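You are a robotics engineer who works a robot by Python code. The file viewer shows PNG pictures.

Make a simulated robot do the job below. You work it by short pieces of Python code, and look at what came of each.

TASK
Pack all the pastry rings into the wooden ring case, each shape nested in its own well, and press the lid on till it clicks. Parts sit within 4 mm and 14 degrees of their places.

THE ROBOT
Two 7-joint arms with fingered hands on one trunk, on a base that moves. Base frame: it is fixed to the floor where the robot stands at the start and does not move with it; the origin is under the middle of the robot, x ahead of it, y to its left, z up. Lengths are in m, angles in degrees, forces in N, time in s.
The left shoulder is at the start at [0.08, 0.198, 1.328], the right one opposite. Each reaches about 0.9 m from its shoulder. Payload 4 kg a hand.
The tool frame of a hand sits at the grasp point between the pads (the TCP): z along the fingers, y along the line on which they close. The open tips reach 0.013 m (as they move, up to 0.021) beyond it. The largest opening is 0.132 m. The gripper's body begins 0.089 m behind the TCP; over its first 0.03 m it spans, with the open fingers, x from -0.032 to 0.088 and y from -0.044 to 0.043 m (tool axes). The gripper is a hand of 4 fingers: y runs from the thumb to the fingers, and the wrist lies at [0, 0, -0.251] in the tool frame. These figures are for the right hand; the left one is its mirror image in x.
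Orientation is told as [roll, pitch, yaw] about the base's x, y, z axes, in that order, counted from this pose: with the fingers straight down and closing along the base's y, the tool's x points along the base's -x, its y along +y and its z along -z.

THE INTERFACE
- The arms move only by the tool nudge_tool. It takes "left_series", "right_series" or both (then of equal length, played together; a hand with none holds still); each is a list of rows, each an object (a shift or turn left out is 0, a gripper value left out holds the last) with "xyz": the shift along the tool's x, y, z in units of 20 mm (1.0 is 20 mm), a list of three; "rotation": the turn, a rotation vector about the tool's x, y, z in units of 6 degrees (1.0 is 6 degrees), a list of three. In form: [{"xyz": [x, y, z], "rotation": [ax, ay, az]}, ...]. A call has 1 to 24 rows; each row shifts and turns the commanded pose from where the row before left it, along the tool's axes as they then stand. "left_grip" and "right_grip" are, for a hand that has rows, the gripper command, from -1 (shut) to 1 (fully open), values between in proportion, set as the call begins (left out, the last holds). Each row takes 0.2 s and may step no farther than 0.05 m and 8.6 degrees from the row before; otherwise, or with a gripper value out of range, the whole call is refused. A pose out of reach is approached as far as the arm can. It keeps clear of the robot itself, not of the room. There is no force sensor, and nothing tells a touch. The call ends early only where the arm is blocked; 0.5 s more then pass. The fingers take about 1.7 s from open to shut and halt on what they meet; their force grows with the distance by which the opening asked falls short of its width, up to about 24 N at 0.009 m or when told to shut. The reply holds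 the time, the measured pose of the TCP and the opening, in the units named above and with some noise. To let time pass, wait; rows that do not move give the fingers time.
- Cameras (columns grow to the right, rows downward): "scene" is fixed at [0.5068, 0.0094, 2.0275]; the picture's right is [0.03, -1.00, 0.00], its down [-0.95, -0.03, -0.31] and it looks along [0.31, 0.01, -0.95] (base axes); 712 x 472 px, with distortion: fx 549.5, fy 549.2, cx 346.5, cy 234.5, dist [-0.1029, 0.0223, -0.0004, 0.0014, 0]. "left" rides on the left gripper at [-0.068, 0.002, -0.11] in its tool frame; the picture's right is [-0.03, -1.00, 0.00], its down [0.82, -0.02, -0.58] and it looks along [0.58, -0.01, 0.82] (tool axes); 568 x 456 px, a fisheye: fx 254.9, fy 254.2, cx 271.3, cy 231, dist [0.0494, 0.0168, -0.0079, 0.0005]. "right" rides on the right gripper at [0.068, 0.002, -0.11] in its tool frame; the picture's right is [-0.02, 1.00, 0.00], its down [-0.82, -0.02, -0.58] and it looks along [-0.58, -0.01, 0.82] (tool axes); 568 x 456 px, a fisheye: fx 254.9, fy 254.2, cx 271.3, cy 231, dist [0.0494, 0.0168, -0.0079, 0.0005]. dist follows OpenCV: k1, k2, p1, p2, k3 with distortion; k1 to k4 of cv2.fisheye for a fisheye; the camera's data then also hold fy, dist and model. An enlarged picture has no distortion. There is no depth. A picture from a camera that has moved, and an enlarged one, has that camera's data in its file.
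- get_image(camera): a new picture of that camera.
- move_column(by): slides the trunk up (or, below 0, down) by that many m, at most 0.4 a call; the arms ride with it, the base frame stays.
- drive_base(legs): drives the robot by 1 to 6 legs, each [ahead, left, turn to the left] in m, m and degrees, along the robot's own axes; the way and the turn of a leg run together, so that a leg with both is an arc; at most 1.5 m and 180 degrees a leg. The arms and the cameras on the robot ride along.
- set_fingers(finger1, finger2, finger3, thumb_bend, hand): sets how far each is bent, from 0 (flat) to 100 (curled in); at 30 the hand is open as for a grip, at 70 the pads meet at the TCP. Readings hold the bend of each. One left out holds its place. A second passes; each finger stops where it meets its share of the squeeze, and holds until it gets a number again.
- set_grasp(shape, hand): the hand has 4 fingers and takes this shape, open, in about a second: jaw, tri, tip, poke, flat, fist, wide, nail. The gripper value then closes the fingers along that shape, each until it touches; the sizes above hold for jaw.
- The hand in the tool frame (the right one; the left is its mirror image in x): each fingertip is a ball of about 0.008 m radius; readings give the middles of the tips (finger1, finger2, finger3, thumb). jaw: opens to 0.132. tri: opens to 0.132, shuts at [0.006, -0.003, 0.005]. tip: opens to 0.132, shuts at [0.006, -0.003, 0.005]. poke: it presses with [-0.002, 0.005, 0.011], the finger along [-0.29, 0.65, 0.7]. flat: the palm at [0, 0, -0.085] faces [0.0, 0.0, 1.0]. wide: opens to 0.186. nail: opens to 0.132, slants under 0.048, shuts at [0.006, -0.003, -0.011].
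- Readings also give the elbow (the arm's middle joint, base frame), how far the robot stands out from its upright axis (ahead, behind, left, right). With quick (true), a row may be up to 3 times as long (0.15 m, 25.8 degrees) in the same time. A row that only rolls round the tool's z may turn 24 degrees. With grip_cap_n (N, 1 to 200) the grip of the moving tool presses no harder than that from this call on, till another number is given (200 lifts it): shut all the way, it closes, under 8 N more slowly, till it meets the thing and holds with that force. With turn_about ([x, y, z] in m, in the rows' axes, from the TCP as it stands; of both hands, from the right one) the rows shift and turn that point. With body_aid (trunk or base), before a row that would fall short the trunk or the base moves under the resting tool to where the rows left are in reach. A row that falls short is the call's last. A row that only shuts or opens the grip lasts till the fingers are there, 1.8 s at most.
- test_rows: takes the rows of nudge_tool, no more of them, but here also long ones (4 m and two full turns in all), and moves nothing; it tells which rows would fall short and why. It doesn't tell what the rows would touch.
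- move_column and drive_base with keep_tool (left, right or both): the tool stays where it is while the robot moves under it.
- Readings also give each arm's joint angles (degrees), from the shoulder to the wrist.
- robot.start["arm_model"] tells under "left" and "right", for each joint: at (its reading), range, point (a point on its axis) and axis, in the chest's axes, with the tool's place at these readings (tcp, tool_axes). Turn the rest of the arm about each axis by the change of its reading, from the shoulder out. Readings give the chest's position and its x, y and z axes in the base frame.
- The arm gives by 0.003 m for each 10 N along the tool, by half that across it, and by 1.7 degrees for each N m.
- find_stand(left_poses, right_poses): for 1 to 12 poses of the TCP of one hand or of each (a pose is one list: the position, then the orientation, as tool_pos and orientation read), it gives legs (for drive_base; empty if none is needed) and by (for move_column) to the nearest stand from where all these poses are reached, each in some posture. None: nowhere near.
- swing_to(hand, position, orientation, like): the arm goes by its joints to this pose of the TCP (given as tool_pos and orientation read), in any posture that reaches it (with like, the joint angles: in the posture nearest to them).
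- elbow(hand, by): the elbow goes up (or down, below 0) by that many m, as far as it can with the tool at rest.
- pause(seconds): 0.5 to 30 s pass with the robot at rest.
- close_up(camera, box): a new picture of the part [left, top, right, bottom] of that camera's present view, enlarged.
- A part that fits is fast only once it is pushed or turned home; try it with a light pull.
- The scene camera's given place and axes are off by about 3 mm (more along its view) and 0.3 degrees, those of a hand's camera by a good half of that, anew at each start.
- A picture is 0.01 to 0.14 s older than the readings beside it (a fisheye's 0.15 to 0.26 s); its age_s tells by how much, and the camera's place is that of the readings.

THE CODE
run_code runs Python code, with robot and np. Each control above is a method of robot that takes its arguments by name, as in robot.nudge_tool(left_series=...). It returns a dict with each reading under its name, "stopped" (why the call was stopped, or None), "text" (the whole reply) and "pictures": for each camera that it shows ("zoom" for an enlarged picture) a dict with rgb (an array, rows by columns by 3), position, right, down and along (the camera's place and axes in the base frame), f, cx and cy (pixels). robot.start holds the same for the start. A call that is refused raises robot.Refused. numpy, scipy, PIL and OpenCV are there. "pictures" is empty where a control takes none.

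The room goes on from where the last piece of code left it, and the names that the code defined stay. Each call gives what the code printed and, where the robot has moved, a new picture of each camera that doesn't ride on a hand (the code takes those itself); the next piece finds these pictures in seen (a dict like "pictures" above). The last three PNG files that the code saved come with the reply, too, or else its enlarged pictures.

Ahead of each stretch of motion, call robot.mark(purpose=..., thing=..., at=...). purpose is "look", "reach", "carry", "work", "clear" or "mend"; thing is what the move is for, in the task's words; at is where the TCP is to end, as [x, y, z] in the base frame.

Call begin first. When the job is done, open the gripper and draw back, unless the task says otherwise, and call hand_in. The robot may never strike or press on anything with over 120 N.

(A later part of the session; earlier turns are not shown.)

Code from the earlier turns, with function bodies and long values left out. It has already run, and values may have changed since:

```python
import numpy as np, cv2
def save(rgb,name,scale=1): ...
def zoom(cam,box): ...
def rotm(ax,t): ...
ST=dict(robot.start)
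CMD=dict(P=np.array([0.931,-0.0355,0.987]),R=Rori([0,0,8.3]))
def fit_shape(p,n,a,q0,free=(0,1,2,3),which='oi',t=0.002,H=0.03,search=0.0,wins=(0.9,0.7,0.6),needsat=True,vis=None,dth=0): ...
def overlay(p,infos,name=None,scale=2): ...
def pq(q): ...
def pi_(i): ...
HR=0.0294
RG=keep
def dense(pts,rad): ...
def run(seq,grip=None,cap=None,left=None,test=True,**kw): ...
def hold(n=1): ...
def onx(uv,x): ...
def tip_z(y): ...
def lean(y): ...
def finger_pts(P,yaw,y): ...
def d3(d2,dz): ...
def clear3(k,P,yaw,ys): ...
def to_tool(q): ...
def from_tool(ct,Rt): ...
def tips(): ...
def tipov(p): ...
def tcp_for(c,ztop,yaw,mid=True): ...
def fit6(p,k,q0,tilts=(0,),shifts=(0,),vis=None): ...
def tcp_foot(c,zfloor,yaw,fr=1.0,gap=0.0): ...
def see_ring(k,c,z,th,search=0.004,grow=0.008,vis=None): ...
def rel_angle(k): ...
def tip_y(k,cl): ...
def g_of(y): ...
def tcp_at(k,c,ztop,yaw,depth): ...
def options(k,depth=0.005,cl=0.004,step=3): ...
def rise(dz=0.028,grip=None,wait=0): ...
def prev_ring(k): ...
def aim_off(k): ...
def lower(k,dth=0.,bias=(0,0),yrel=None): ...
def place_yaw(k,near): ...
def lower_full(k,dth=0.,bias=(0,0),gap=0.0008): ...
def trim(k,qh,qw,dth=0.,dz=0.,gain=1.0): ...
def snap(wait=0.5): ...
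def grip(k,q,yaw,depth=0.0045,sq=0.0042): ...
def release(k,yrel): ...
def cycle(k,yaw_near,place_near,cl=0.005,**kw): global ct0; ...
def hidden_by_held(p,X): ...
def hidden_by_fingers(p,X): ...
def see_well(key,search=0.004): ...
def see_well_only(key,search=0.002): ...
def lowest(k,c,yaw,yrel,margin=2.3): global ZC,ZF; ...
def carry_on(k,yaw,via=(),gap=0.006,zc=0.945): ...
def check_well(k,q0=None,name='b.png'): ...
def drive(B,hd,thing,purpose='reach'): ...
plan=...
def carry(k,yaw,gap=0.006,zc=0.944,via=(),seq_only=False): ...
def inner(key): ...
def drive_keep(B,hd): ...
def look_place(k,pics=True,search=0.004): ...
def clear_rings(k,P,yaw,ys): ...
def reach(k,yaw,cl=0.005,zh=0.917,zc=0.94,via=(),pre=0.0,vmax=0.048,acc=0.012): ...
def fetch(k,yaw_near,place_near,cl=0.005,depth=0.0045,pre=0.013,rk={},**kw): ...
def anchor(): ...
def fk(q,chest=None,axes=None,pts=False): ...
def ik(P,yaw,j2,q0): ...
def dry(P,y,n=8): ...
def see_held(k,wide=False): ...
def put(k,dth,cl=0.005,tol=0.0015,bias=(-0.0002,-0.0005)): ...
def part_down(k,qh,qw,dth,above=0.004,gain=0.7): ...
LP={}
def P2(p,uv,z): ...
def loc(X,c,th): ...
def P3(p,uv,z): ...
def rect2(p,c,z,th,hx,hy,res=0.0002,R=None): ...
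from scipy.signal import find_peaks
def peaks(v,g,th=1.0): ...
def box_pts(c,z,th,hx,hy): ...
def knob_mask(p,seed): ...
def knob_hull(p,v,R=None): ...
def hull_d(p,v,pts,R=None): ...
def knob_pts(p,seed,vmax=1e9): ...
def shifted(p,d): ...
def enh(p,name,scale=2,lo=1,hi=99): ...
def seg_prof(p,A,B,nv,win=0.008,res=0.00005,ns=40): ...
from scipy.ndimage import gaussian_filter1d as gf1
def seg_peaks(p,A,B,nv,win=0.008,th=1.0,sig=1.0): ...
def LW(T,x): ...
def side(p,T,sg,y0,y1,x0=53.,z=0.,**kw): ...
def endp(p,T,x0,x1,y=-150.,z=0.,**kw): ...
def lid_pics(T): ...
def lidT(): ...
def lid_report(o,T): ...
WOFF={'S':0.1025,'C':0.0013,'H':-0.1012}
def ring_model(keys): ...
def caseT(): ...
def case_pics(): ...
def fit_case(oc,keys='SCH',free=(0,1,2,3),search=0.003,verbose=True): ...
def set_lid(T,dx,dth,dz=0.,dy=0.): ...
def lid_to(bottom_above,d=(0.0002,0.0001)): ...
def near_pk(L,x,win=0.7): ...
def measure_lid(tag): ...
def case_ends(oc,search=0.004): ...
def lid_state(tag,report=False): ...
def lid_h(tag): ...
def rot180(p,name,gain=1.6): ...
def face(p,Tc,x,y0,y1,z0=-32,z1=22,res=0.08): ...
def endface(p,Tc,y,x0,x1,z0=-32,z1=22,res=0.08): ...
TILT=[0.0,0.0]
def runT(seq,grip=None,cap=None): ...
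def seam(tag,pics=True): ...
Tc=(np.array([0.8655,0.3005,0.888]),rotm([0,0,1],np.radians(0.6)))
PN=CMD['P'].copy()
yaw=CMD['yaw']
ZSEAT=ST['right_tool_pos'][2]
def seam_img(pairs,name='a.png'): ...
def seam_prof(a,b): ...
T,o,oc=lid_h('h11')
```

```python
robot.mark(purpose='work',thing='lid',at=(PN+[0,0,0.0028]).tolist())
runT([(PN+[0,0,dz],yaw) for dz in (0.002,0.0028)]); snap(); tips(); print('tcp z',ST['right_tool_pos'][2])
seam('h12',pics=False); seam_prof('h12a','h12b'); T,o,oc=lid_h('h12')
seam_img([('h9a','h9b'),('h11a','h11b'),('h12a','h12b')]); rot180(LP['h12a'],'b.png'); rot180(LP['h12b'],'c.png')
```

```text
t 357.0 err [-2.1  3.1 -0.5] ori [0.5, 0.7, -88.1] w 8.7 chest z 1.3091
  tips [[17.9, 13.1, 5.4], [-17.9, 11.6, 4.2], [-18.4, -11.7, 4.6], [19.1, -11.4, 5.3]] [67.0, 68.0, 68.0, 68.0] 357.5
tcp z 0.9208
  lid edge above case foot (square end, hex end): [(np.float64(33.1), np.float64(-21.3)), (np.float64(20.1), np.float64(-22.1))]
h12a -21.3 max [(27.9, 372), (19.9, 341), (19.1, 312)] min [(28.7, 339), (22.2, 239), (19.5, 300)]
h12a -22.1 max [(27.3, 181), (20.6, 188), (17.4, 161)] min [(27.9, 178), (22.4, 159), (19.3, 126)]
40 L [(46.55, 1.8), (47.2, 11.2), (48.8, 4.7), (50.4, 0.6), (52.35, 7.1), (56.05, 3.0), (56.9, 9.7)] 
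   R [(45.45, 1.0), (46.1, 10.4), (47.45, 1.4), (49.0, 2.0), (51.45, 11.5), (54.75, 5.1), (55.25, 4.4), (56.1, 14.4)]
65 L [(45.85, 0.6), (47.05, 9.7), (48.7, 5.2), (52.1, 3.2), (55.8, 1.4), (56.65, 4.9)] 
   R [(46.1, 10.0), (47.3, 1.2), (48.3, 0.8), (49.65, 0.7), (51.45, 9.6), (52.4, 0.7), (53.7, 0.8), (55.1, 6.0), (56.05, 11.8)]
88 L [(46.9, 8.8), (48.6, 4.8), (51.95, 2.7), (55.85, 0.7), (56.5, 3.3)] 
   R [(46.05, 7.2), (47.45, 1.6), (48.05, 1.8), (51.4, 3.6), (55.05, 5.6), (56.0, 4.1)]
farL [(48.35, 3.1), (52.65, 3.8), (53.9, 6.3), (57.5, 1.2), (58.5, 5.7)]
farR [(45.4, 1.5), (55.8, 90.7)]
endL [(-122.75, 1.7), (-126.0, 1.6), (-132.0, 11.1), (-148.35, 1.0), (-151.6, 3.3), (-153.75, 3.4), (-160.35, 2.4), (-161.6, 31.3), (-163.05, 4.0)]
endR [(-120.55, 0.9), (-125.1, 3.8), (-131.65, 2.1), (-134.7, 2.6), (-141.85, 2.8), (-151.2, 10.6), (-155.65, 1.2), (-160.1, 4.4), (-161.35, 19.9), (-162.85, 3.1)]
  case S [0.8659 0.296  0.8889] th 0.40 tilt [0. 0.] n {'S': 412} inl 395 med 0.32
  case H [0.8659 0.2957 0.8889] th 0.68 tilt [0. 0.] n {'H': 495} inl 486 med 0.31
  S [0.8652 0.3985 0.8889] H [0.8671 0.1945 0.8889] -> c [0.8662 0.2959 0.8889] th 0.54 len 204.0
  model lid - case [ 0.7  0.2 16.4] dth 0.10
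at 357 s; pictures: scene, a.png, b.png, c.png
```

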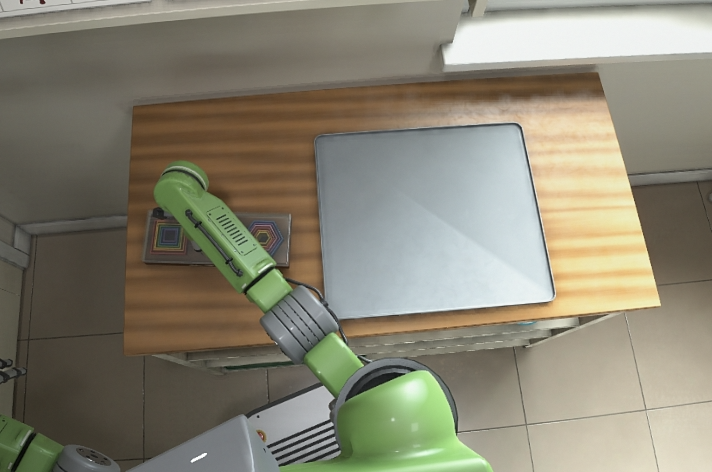

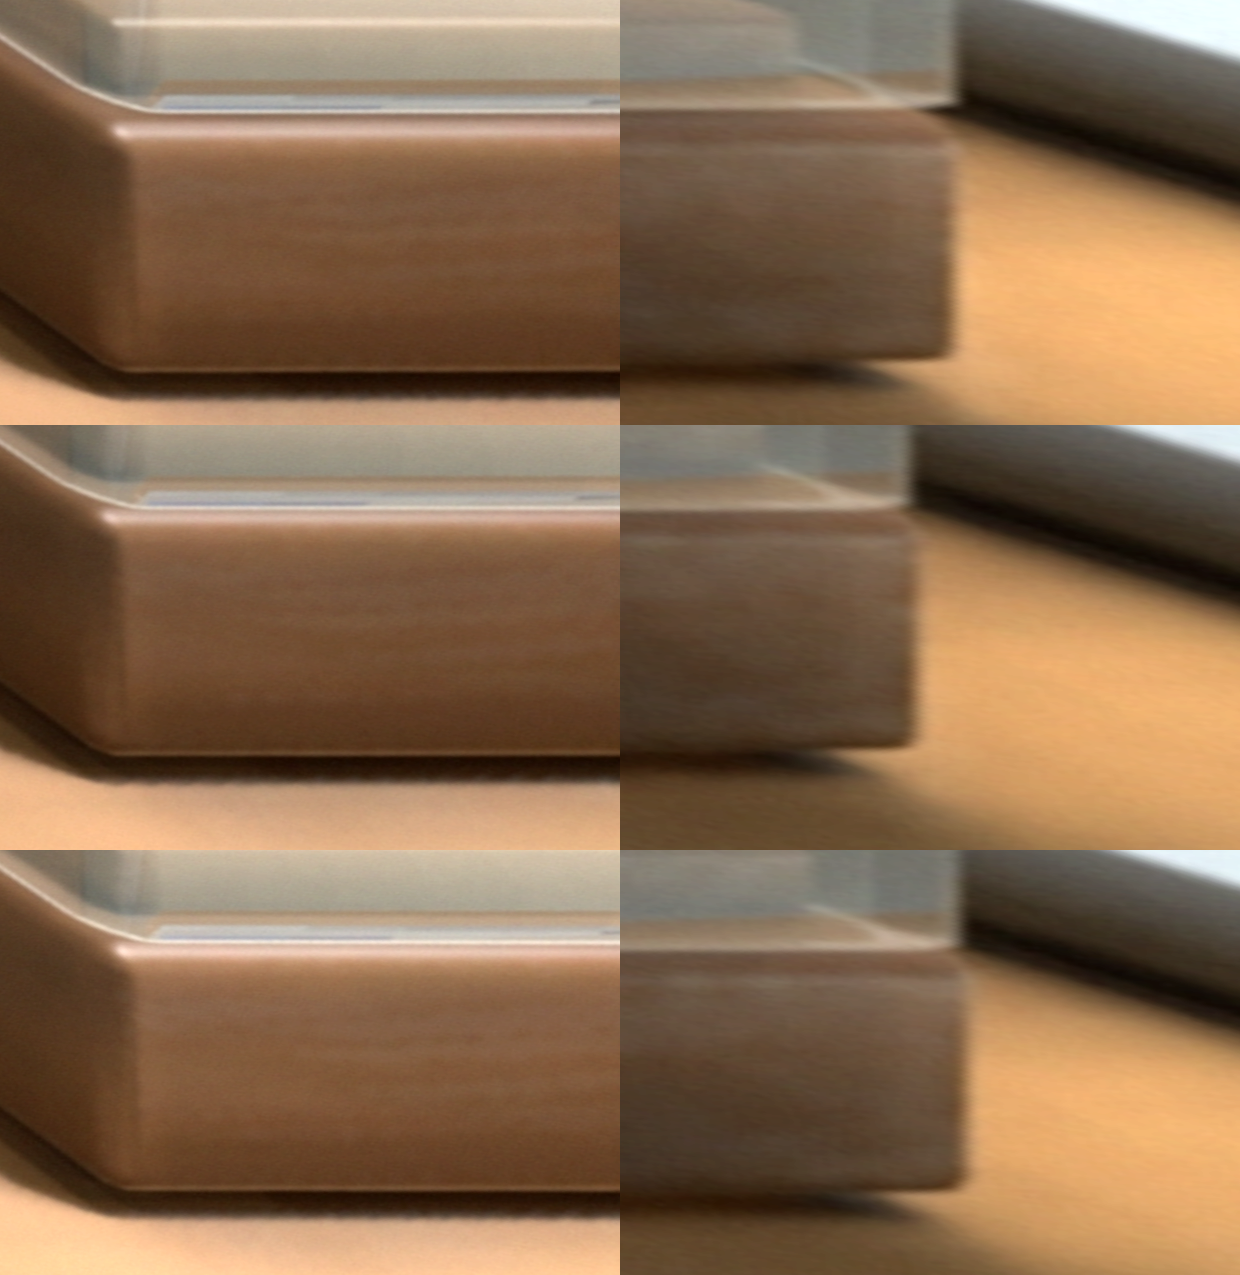

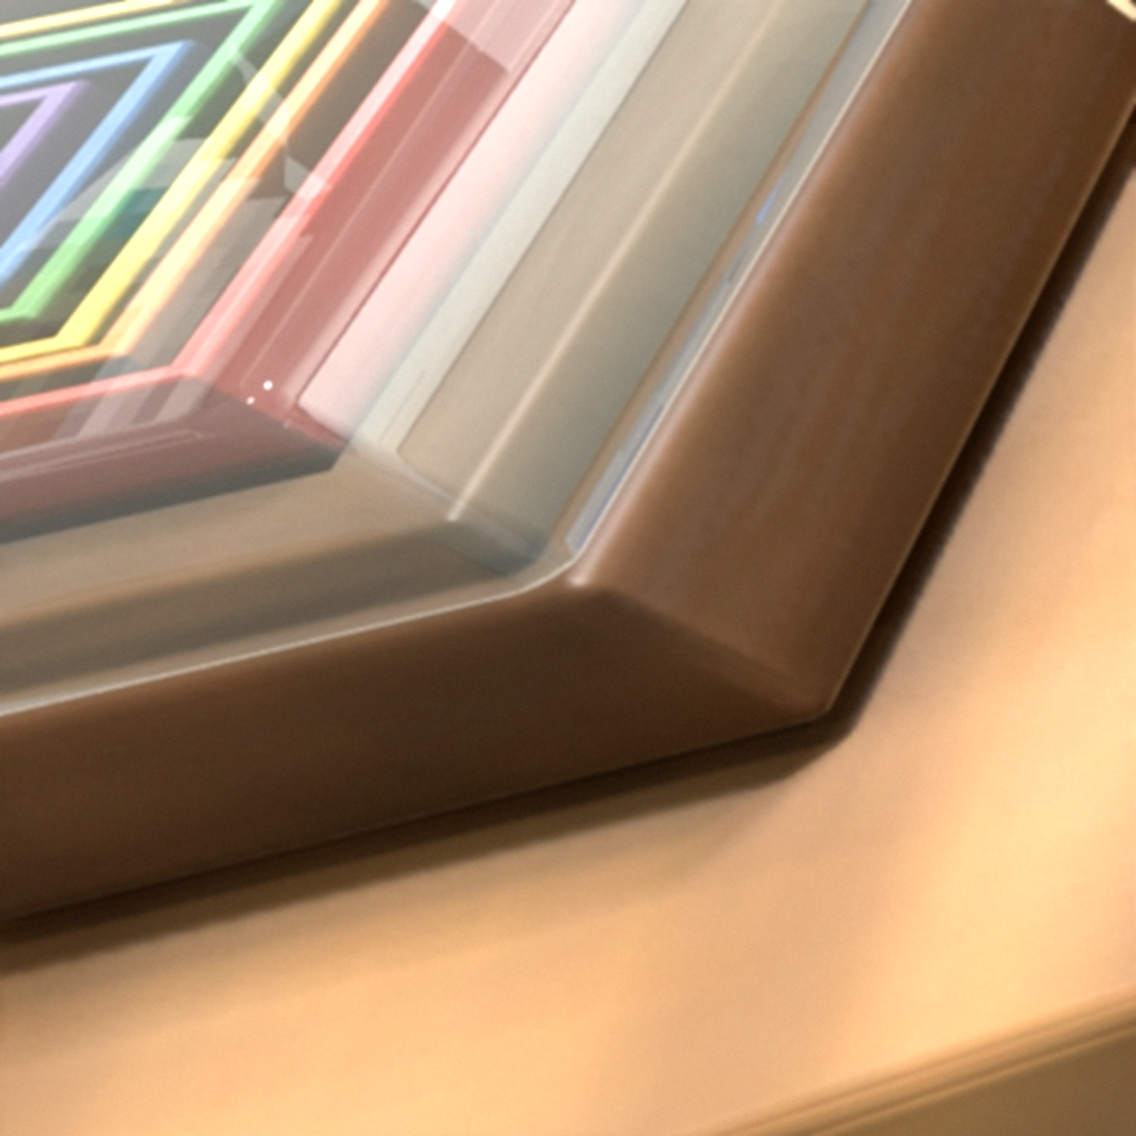

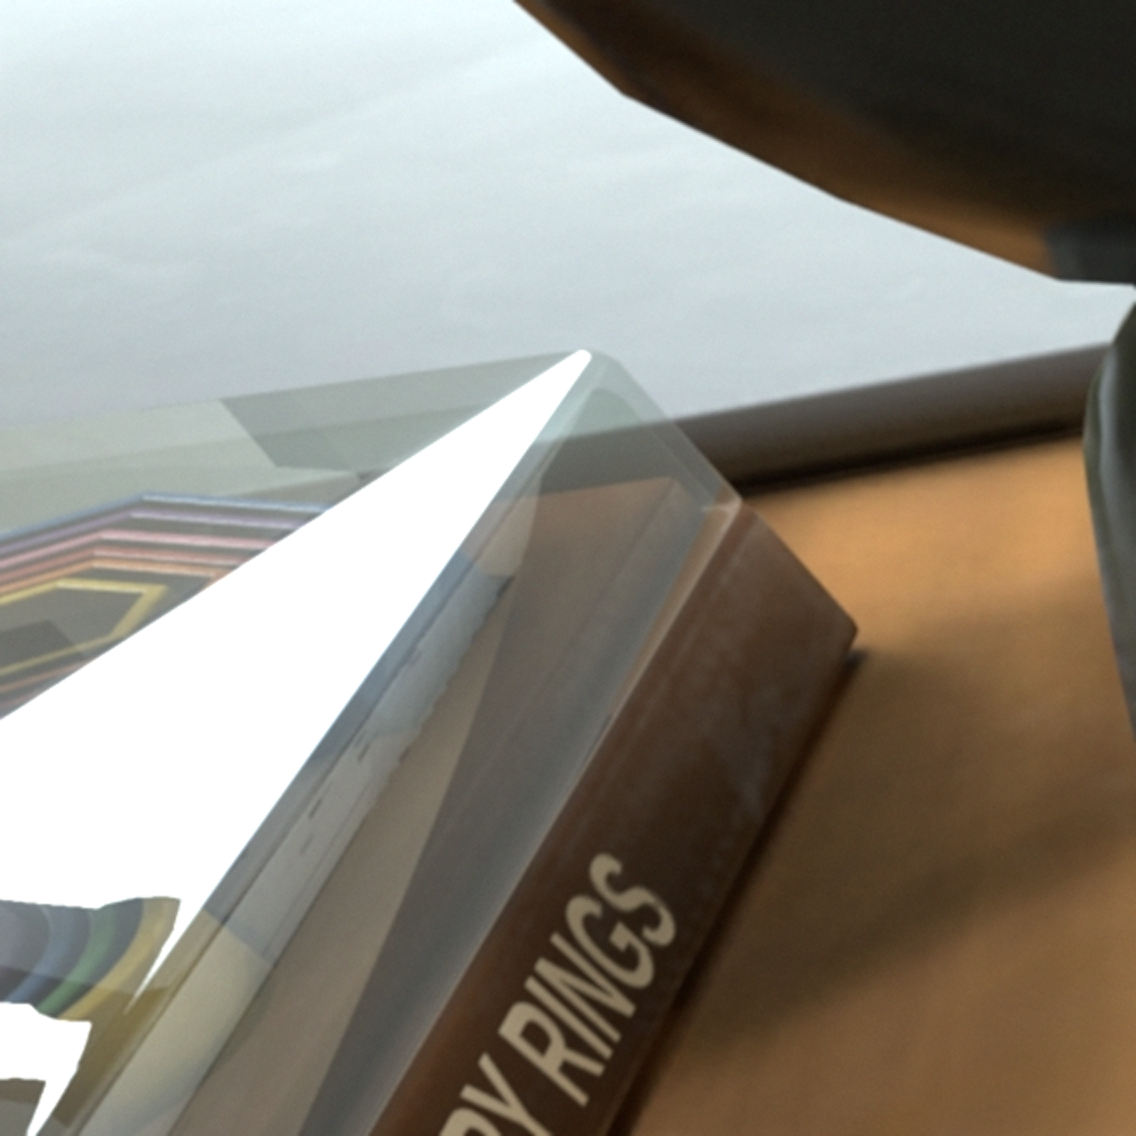

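```python
Pend=np.array([0.935,0.09,1.01])
robot.mark(purpose='clear',thing='lid',at=Pend.tolist())
runT([(PN+[0,0,0.0008],yaw),(PN+[0,0,-0.0004],yaw)])
runT([(CMD['P'].copy(),yaw)],grip=g_of(0.026)); tips()
TILT[0]=0.0
seq=plan([np.r_[CMD['P'][:2],1.0],Pend],yaw,rad=[(0.05,0.07)],first=0.009,acc=0.012,last=0.008)
runT(seq,grip=1.0,cap=200); snap()
LP['fin']=zoom('scene',[135,185,305,298]); overlay(LP['fin'],[],'c.png')
seam('h13',pics=False); seam_prof('h13a','h13b'); seam_img([('h9a','h9b'),('h13a','h13b')])
```

```text
t 358.0 err [-1.6  3.3  2.6] ori [0.5, 0.7, -88.1] w 8.4 chest z 1.3089
  t 359.4 err [-1.7  3.6  1.9] ori [0.5, 0.8, -88.1] w 36.3 chest z 1.3088
  tips [[18.5, 25.4, 5.2], [-17.8, 26.2, 5.1], [-17.9, -26.0, 4.6], [19.1, -26.2, 4.7]] [59.0, 59.0, 59.0, 59.0] 359.4
  t 362.1 err [-0.1  3.8  3.7] ori [0.3, 0.1, -87.8] w 131.7 chest z 1.3099
  lid edge above case foot (square end, hex end): [(np.float64(33.0), np.float64(-21.2)), (np.float64(20.0), np.float64(-22.0))]
h13a -21.2 max [(27.8, 336), (19.9, 304), (19.1, 286)] min [(28.6, 302), (22.2, 209), (19.5, 274)]
h13a -22.0 max [(27.2, 174), (20.5, 179), (17.3, 156)] min [(27.8, 171), (22.3, 151), (19.4, 115), (16.8, 154)]
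at 363 s; pictures: scene, c.png, a.png
```

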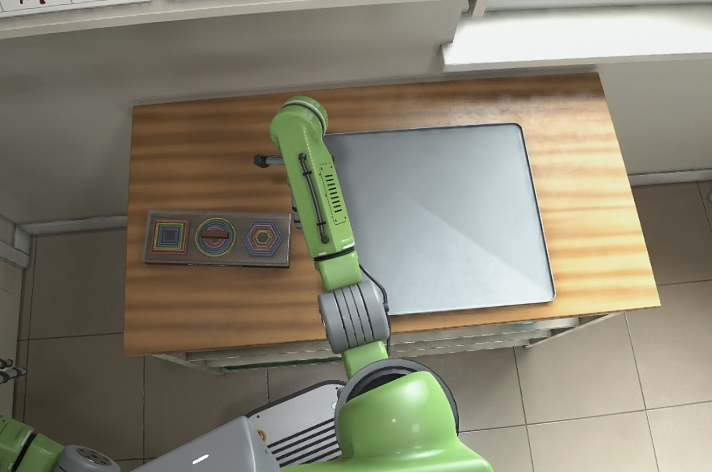

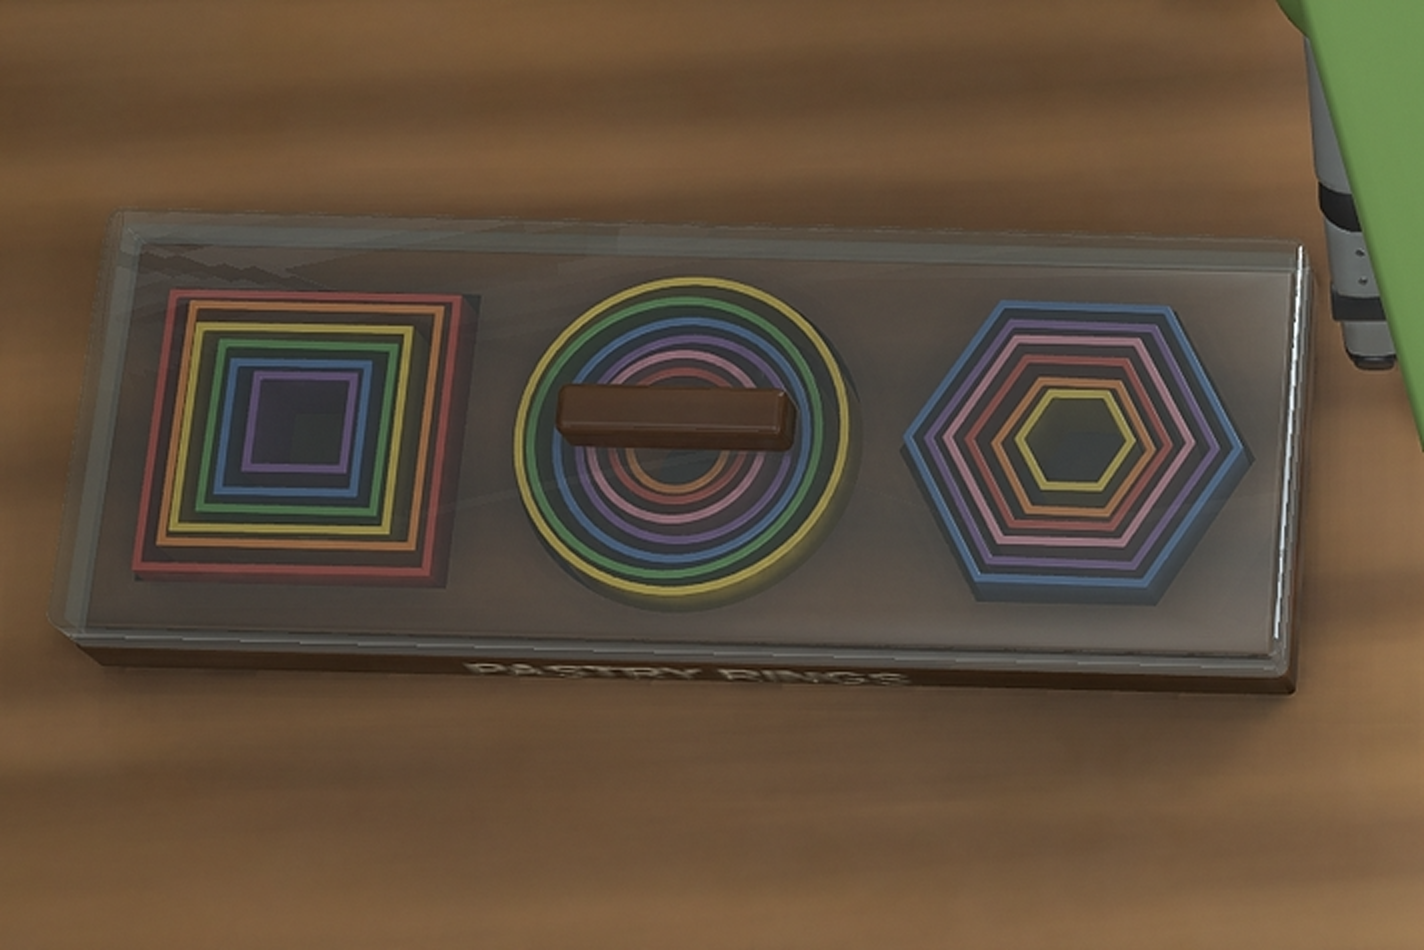

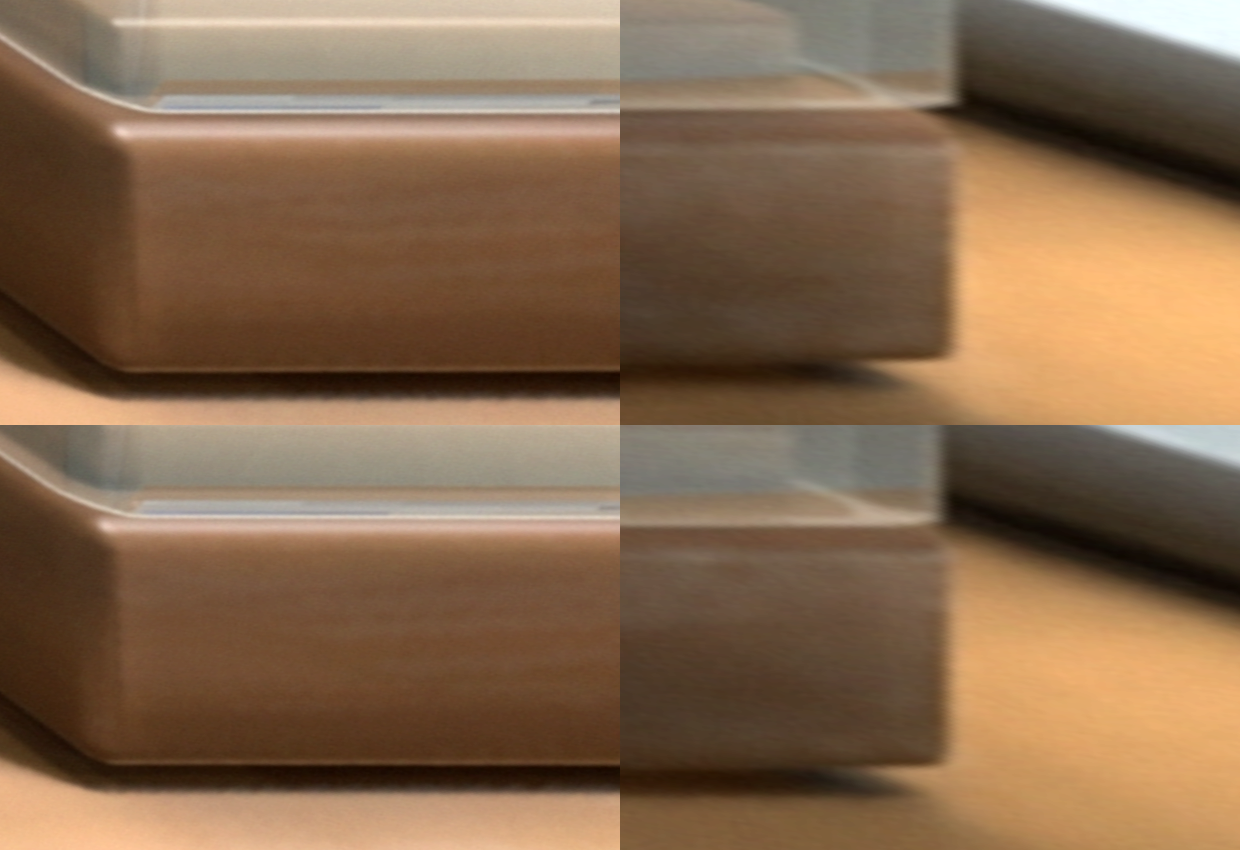

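```python
p=LP['fin']; res_={}
def fit_all(p,c0,th0,z):
    out={}
    for kk,r in RG.items():
        c=np.array(c0)+rotm([0,0,1],th0)[:2,:2]@(np.array([0,WOFF[kk[0]]])+r['off'])
        try:
            q,inf=fit_shape(p,r['n'],r['a'],[*c,z,th0],free=(0,1,3) if r['n'] else (0,1),H=HR,search=0.0012); out[kk]=(q,inf)
        except Exception as e: print(kk,e)
    return out
A=fit_all(LP['case_scene2'],(0.8582,0.3053),np.radians(0.55),0.8999)
Bf=fit_all(p,(0.8570,0.3052),np.radians(0.40),0.8999)
for kk in sorted(RG,key=lambda j:(j[0],RG[j]['a'])):
    if kk in A and kk in Bf:
        print(kk,'width %.0f'%(RG[kk]['a']*2e3),'offset when set',(RG[kk]['off']*1e3).round(1),'moved since',((Bf[kk][0][:2]-A[kk][0][:2])*1e3).round(1),'angle %.1f'%np.degrees(Bf[kk][0][3]-np.radians(0.4)) if RG[kk]['n'] else '',pi_(Bf[kk][1]))
overlay(p,[v[1] for v in Bf.values()],'a.png')
```

```text
C_or width 28 offset when set [-2.3  0.2] moved since [-1.  -0.2]  pts 94/192 inl 90 med 0.13
C_rd width 38 offset when set [-0.3  0.2] moved since [-1.  -0.3]  pts 121/192 inl 120 med 0.15
C_pk width 48 offset when set [-0.5  0.5] moved since [-1.1 -0.2]  pts 147/192 inl 147 med 0.16
C_pu width 58 offset when set [-1.1 -1.5] moved since [-1.1 -0.2]  pts 156/192 inl 154 med 0.13
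C_bl width 68 offset when set [-1.2 -0.6] moved since [-1.1 -0.2]  pts 185/192 inl 181 med 0.15
C_gr width 78 offset when set [-0.5  1.2] moved since [-1.  -0.2]  pts 178/192 inl 178 med 0.13
C_ye width 88 offset when set [ 0.1 -0.4] moved since [-1.1 -0.2]  pts 192/192 inl 192 med 0.18
H_ye width 28 offset when set [ 1.2 -1.1] moved since [-1.4 -0.1] angle 0.2 pts 192/192 inl 192 med 0.19
H_or width 38 offset when set [-0.6 -0.9] moved since [-1.4 -0.1] angle -1.0 pts 189/192 inl 189 med 0.17
H_rd width 48 offset when set [0.6 0.5] moved since [-1.4 -0.1] angle -0.5 pts 192/192 inl 192 med 0.20
H_pk width 58 offset when set [1.2 0.5] moved since [-1.4 -0.1] angle 0.1 pts 192/192 inl 192 med 0.19
H_pu width 68 offset when set [ 0.3 -0.3] moved since [-1.4 -0.1] angle -0.8 pts 192/192 inl 192 med 0.19
H_bl width 78 offset when set [ 0.5 -0.5] moved since [-1.4 -0.1] angle -0.5 pts 192/192 inl 192 med 0.21
S_pu width 28 offset when set [ 1.  -0.6] moved since [-0.7 -0.2] angle 0.4 pts 192/192 inl 192 med 0.09
S_bl width 38 offset when set [-0.5  1. ] moved since [-0.7 -0.2] angle 0.5 pts 192/192 inl 192 med 0.09
S_gr width 48 offset when set [-0.3 -0.1] moved since [-0.7 -0.1] angle -0.1 pts 192/192 inl 192 med 0.09
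S_ye width 58 offset when set [-0.6  1.3] moved since [-0.7 -0.1] angle 0.4 pts 192/192 inl 192 med 0.13
S_or width 68 offset when set [ 0.3 -1. ] moved since [-0.7 -0.1] angle 0.2 pts 180/192 inl 168 med 0.13
S_rd width 78 offset when set [-1.5 -0.6] moved since [-0.7 -0.1] angle 0.3 pts 177/192 inl 177 med 0.12
at 363 s; pictures: a.png
```

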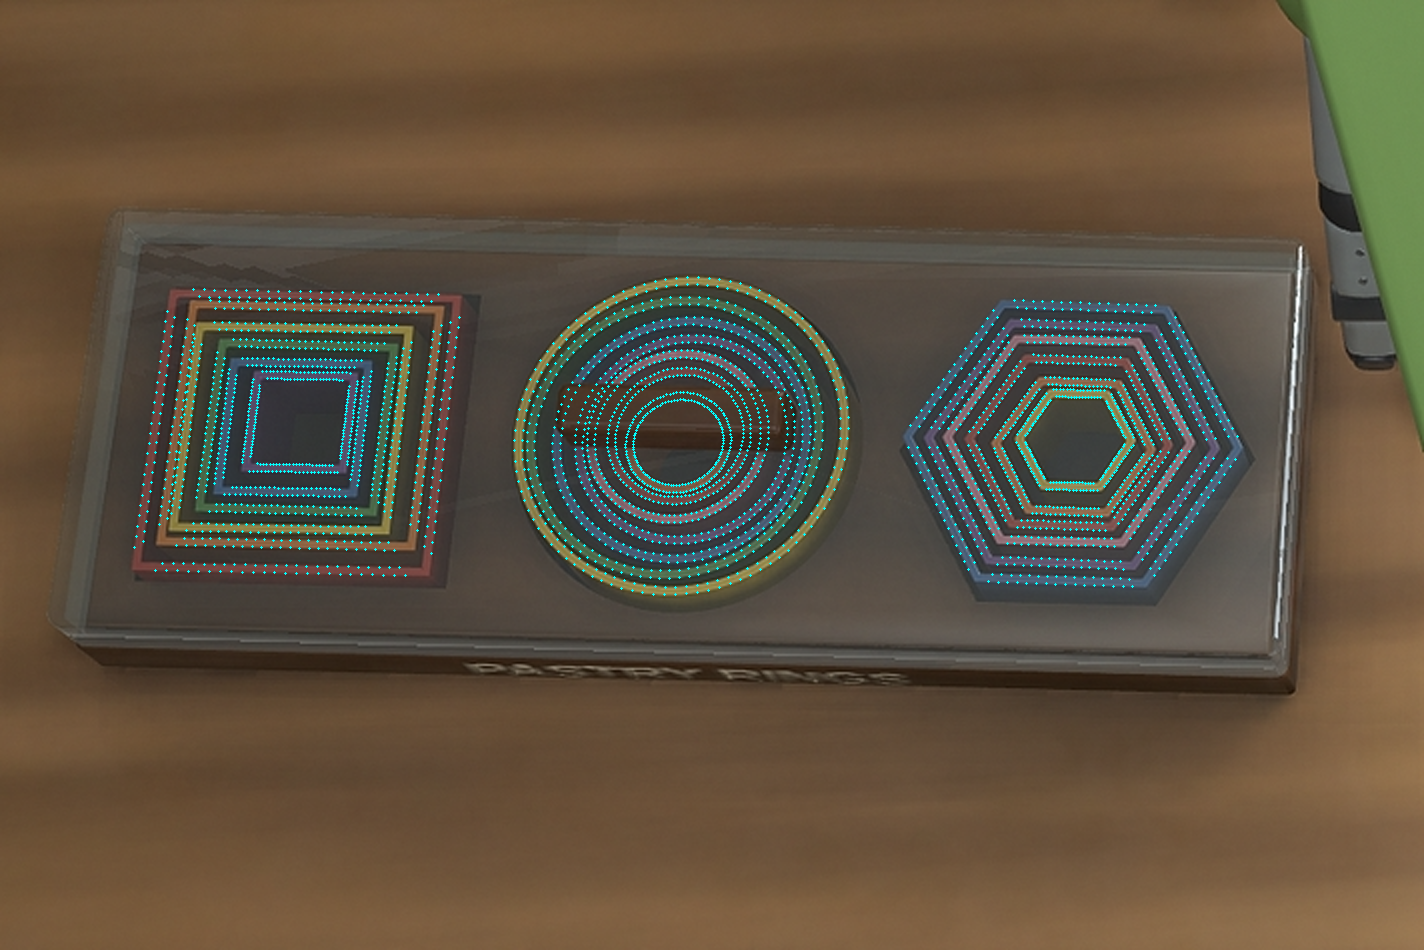

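Request:
hand_in()

```text
Handed in.
```

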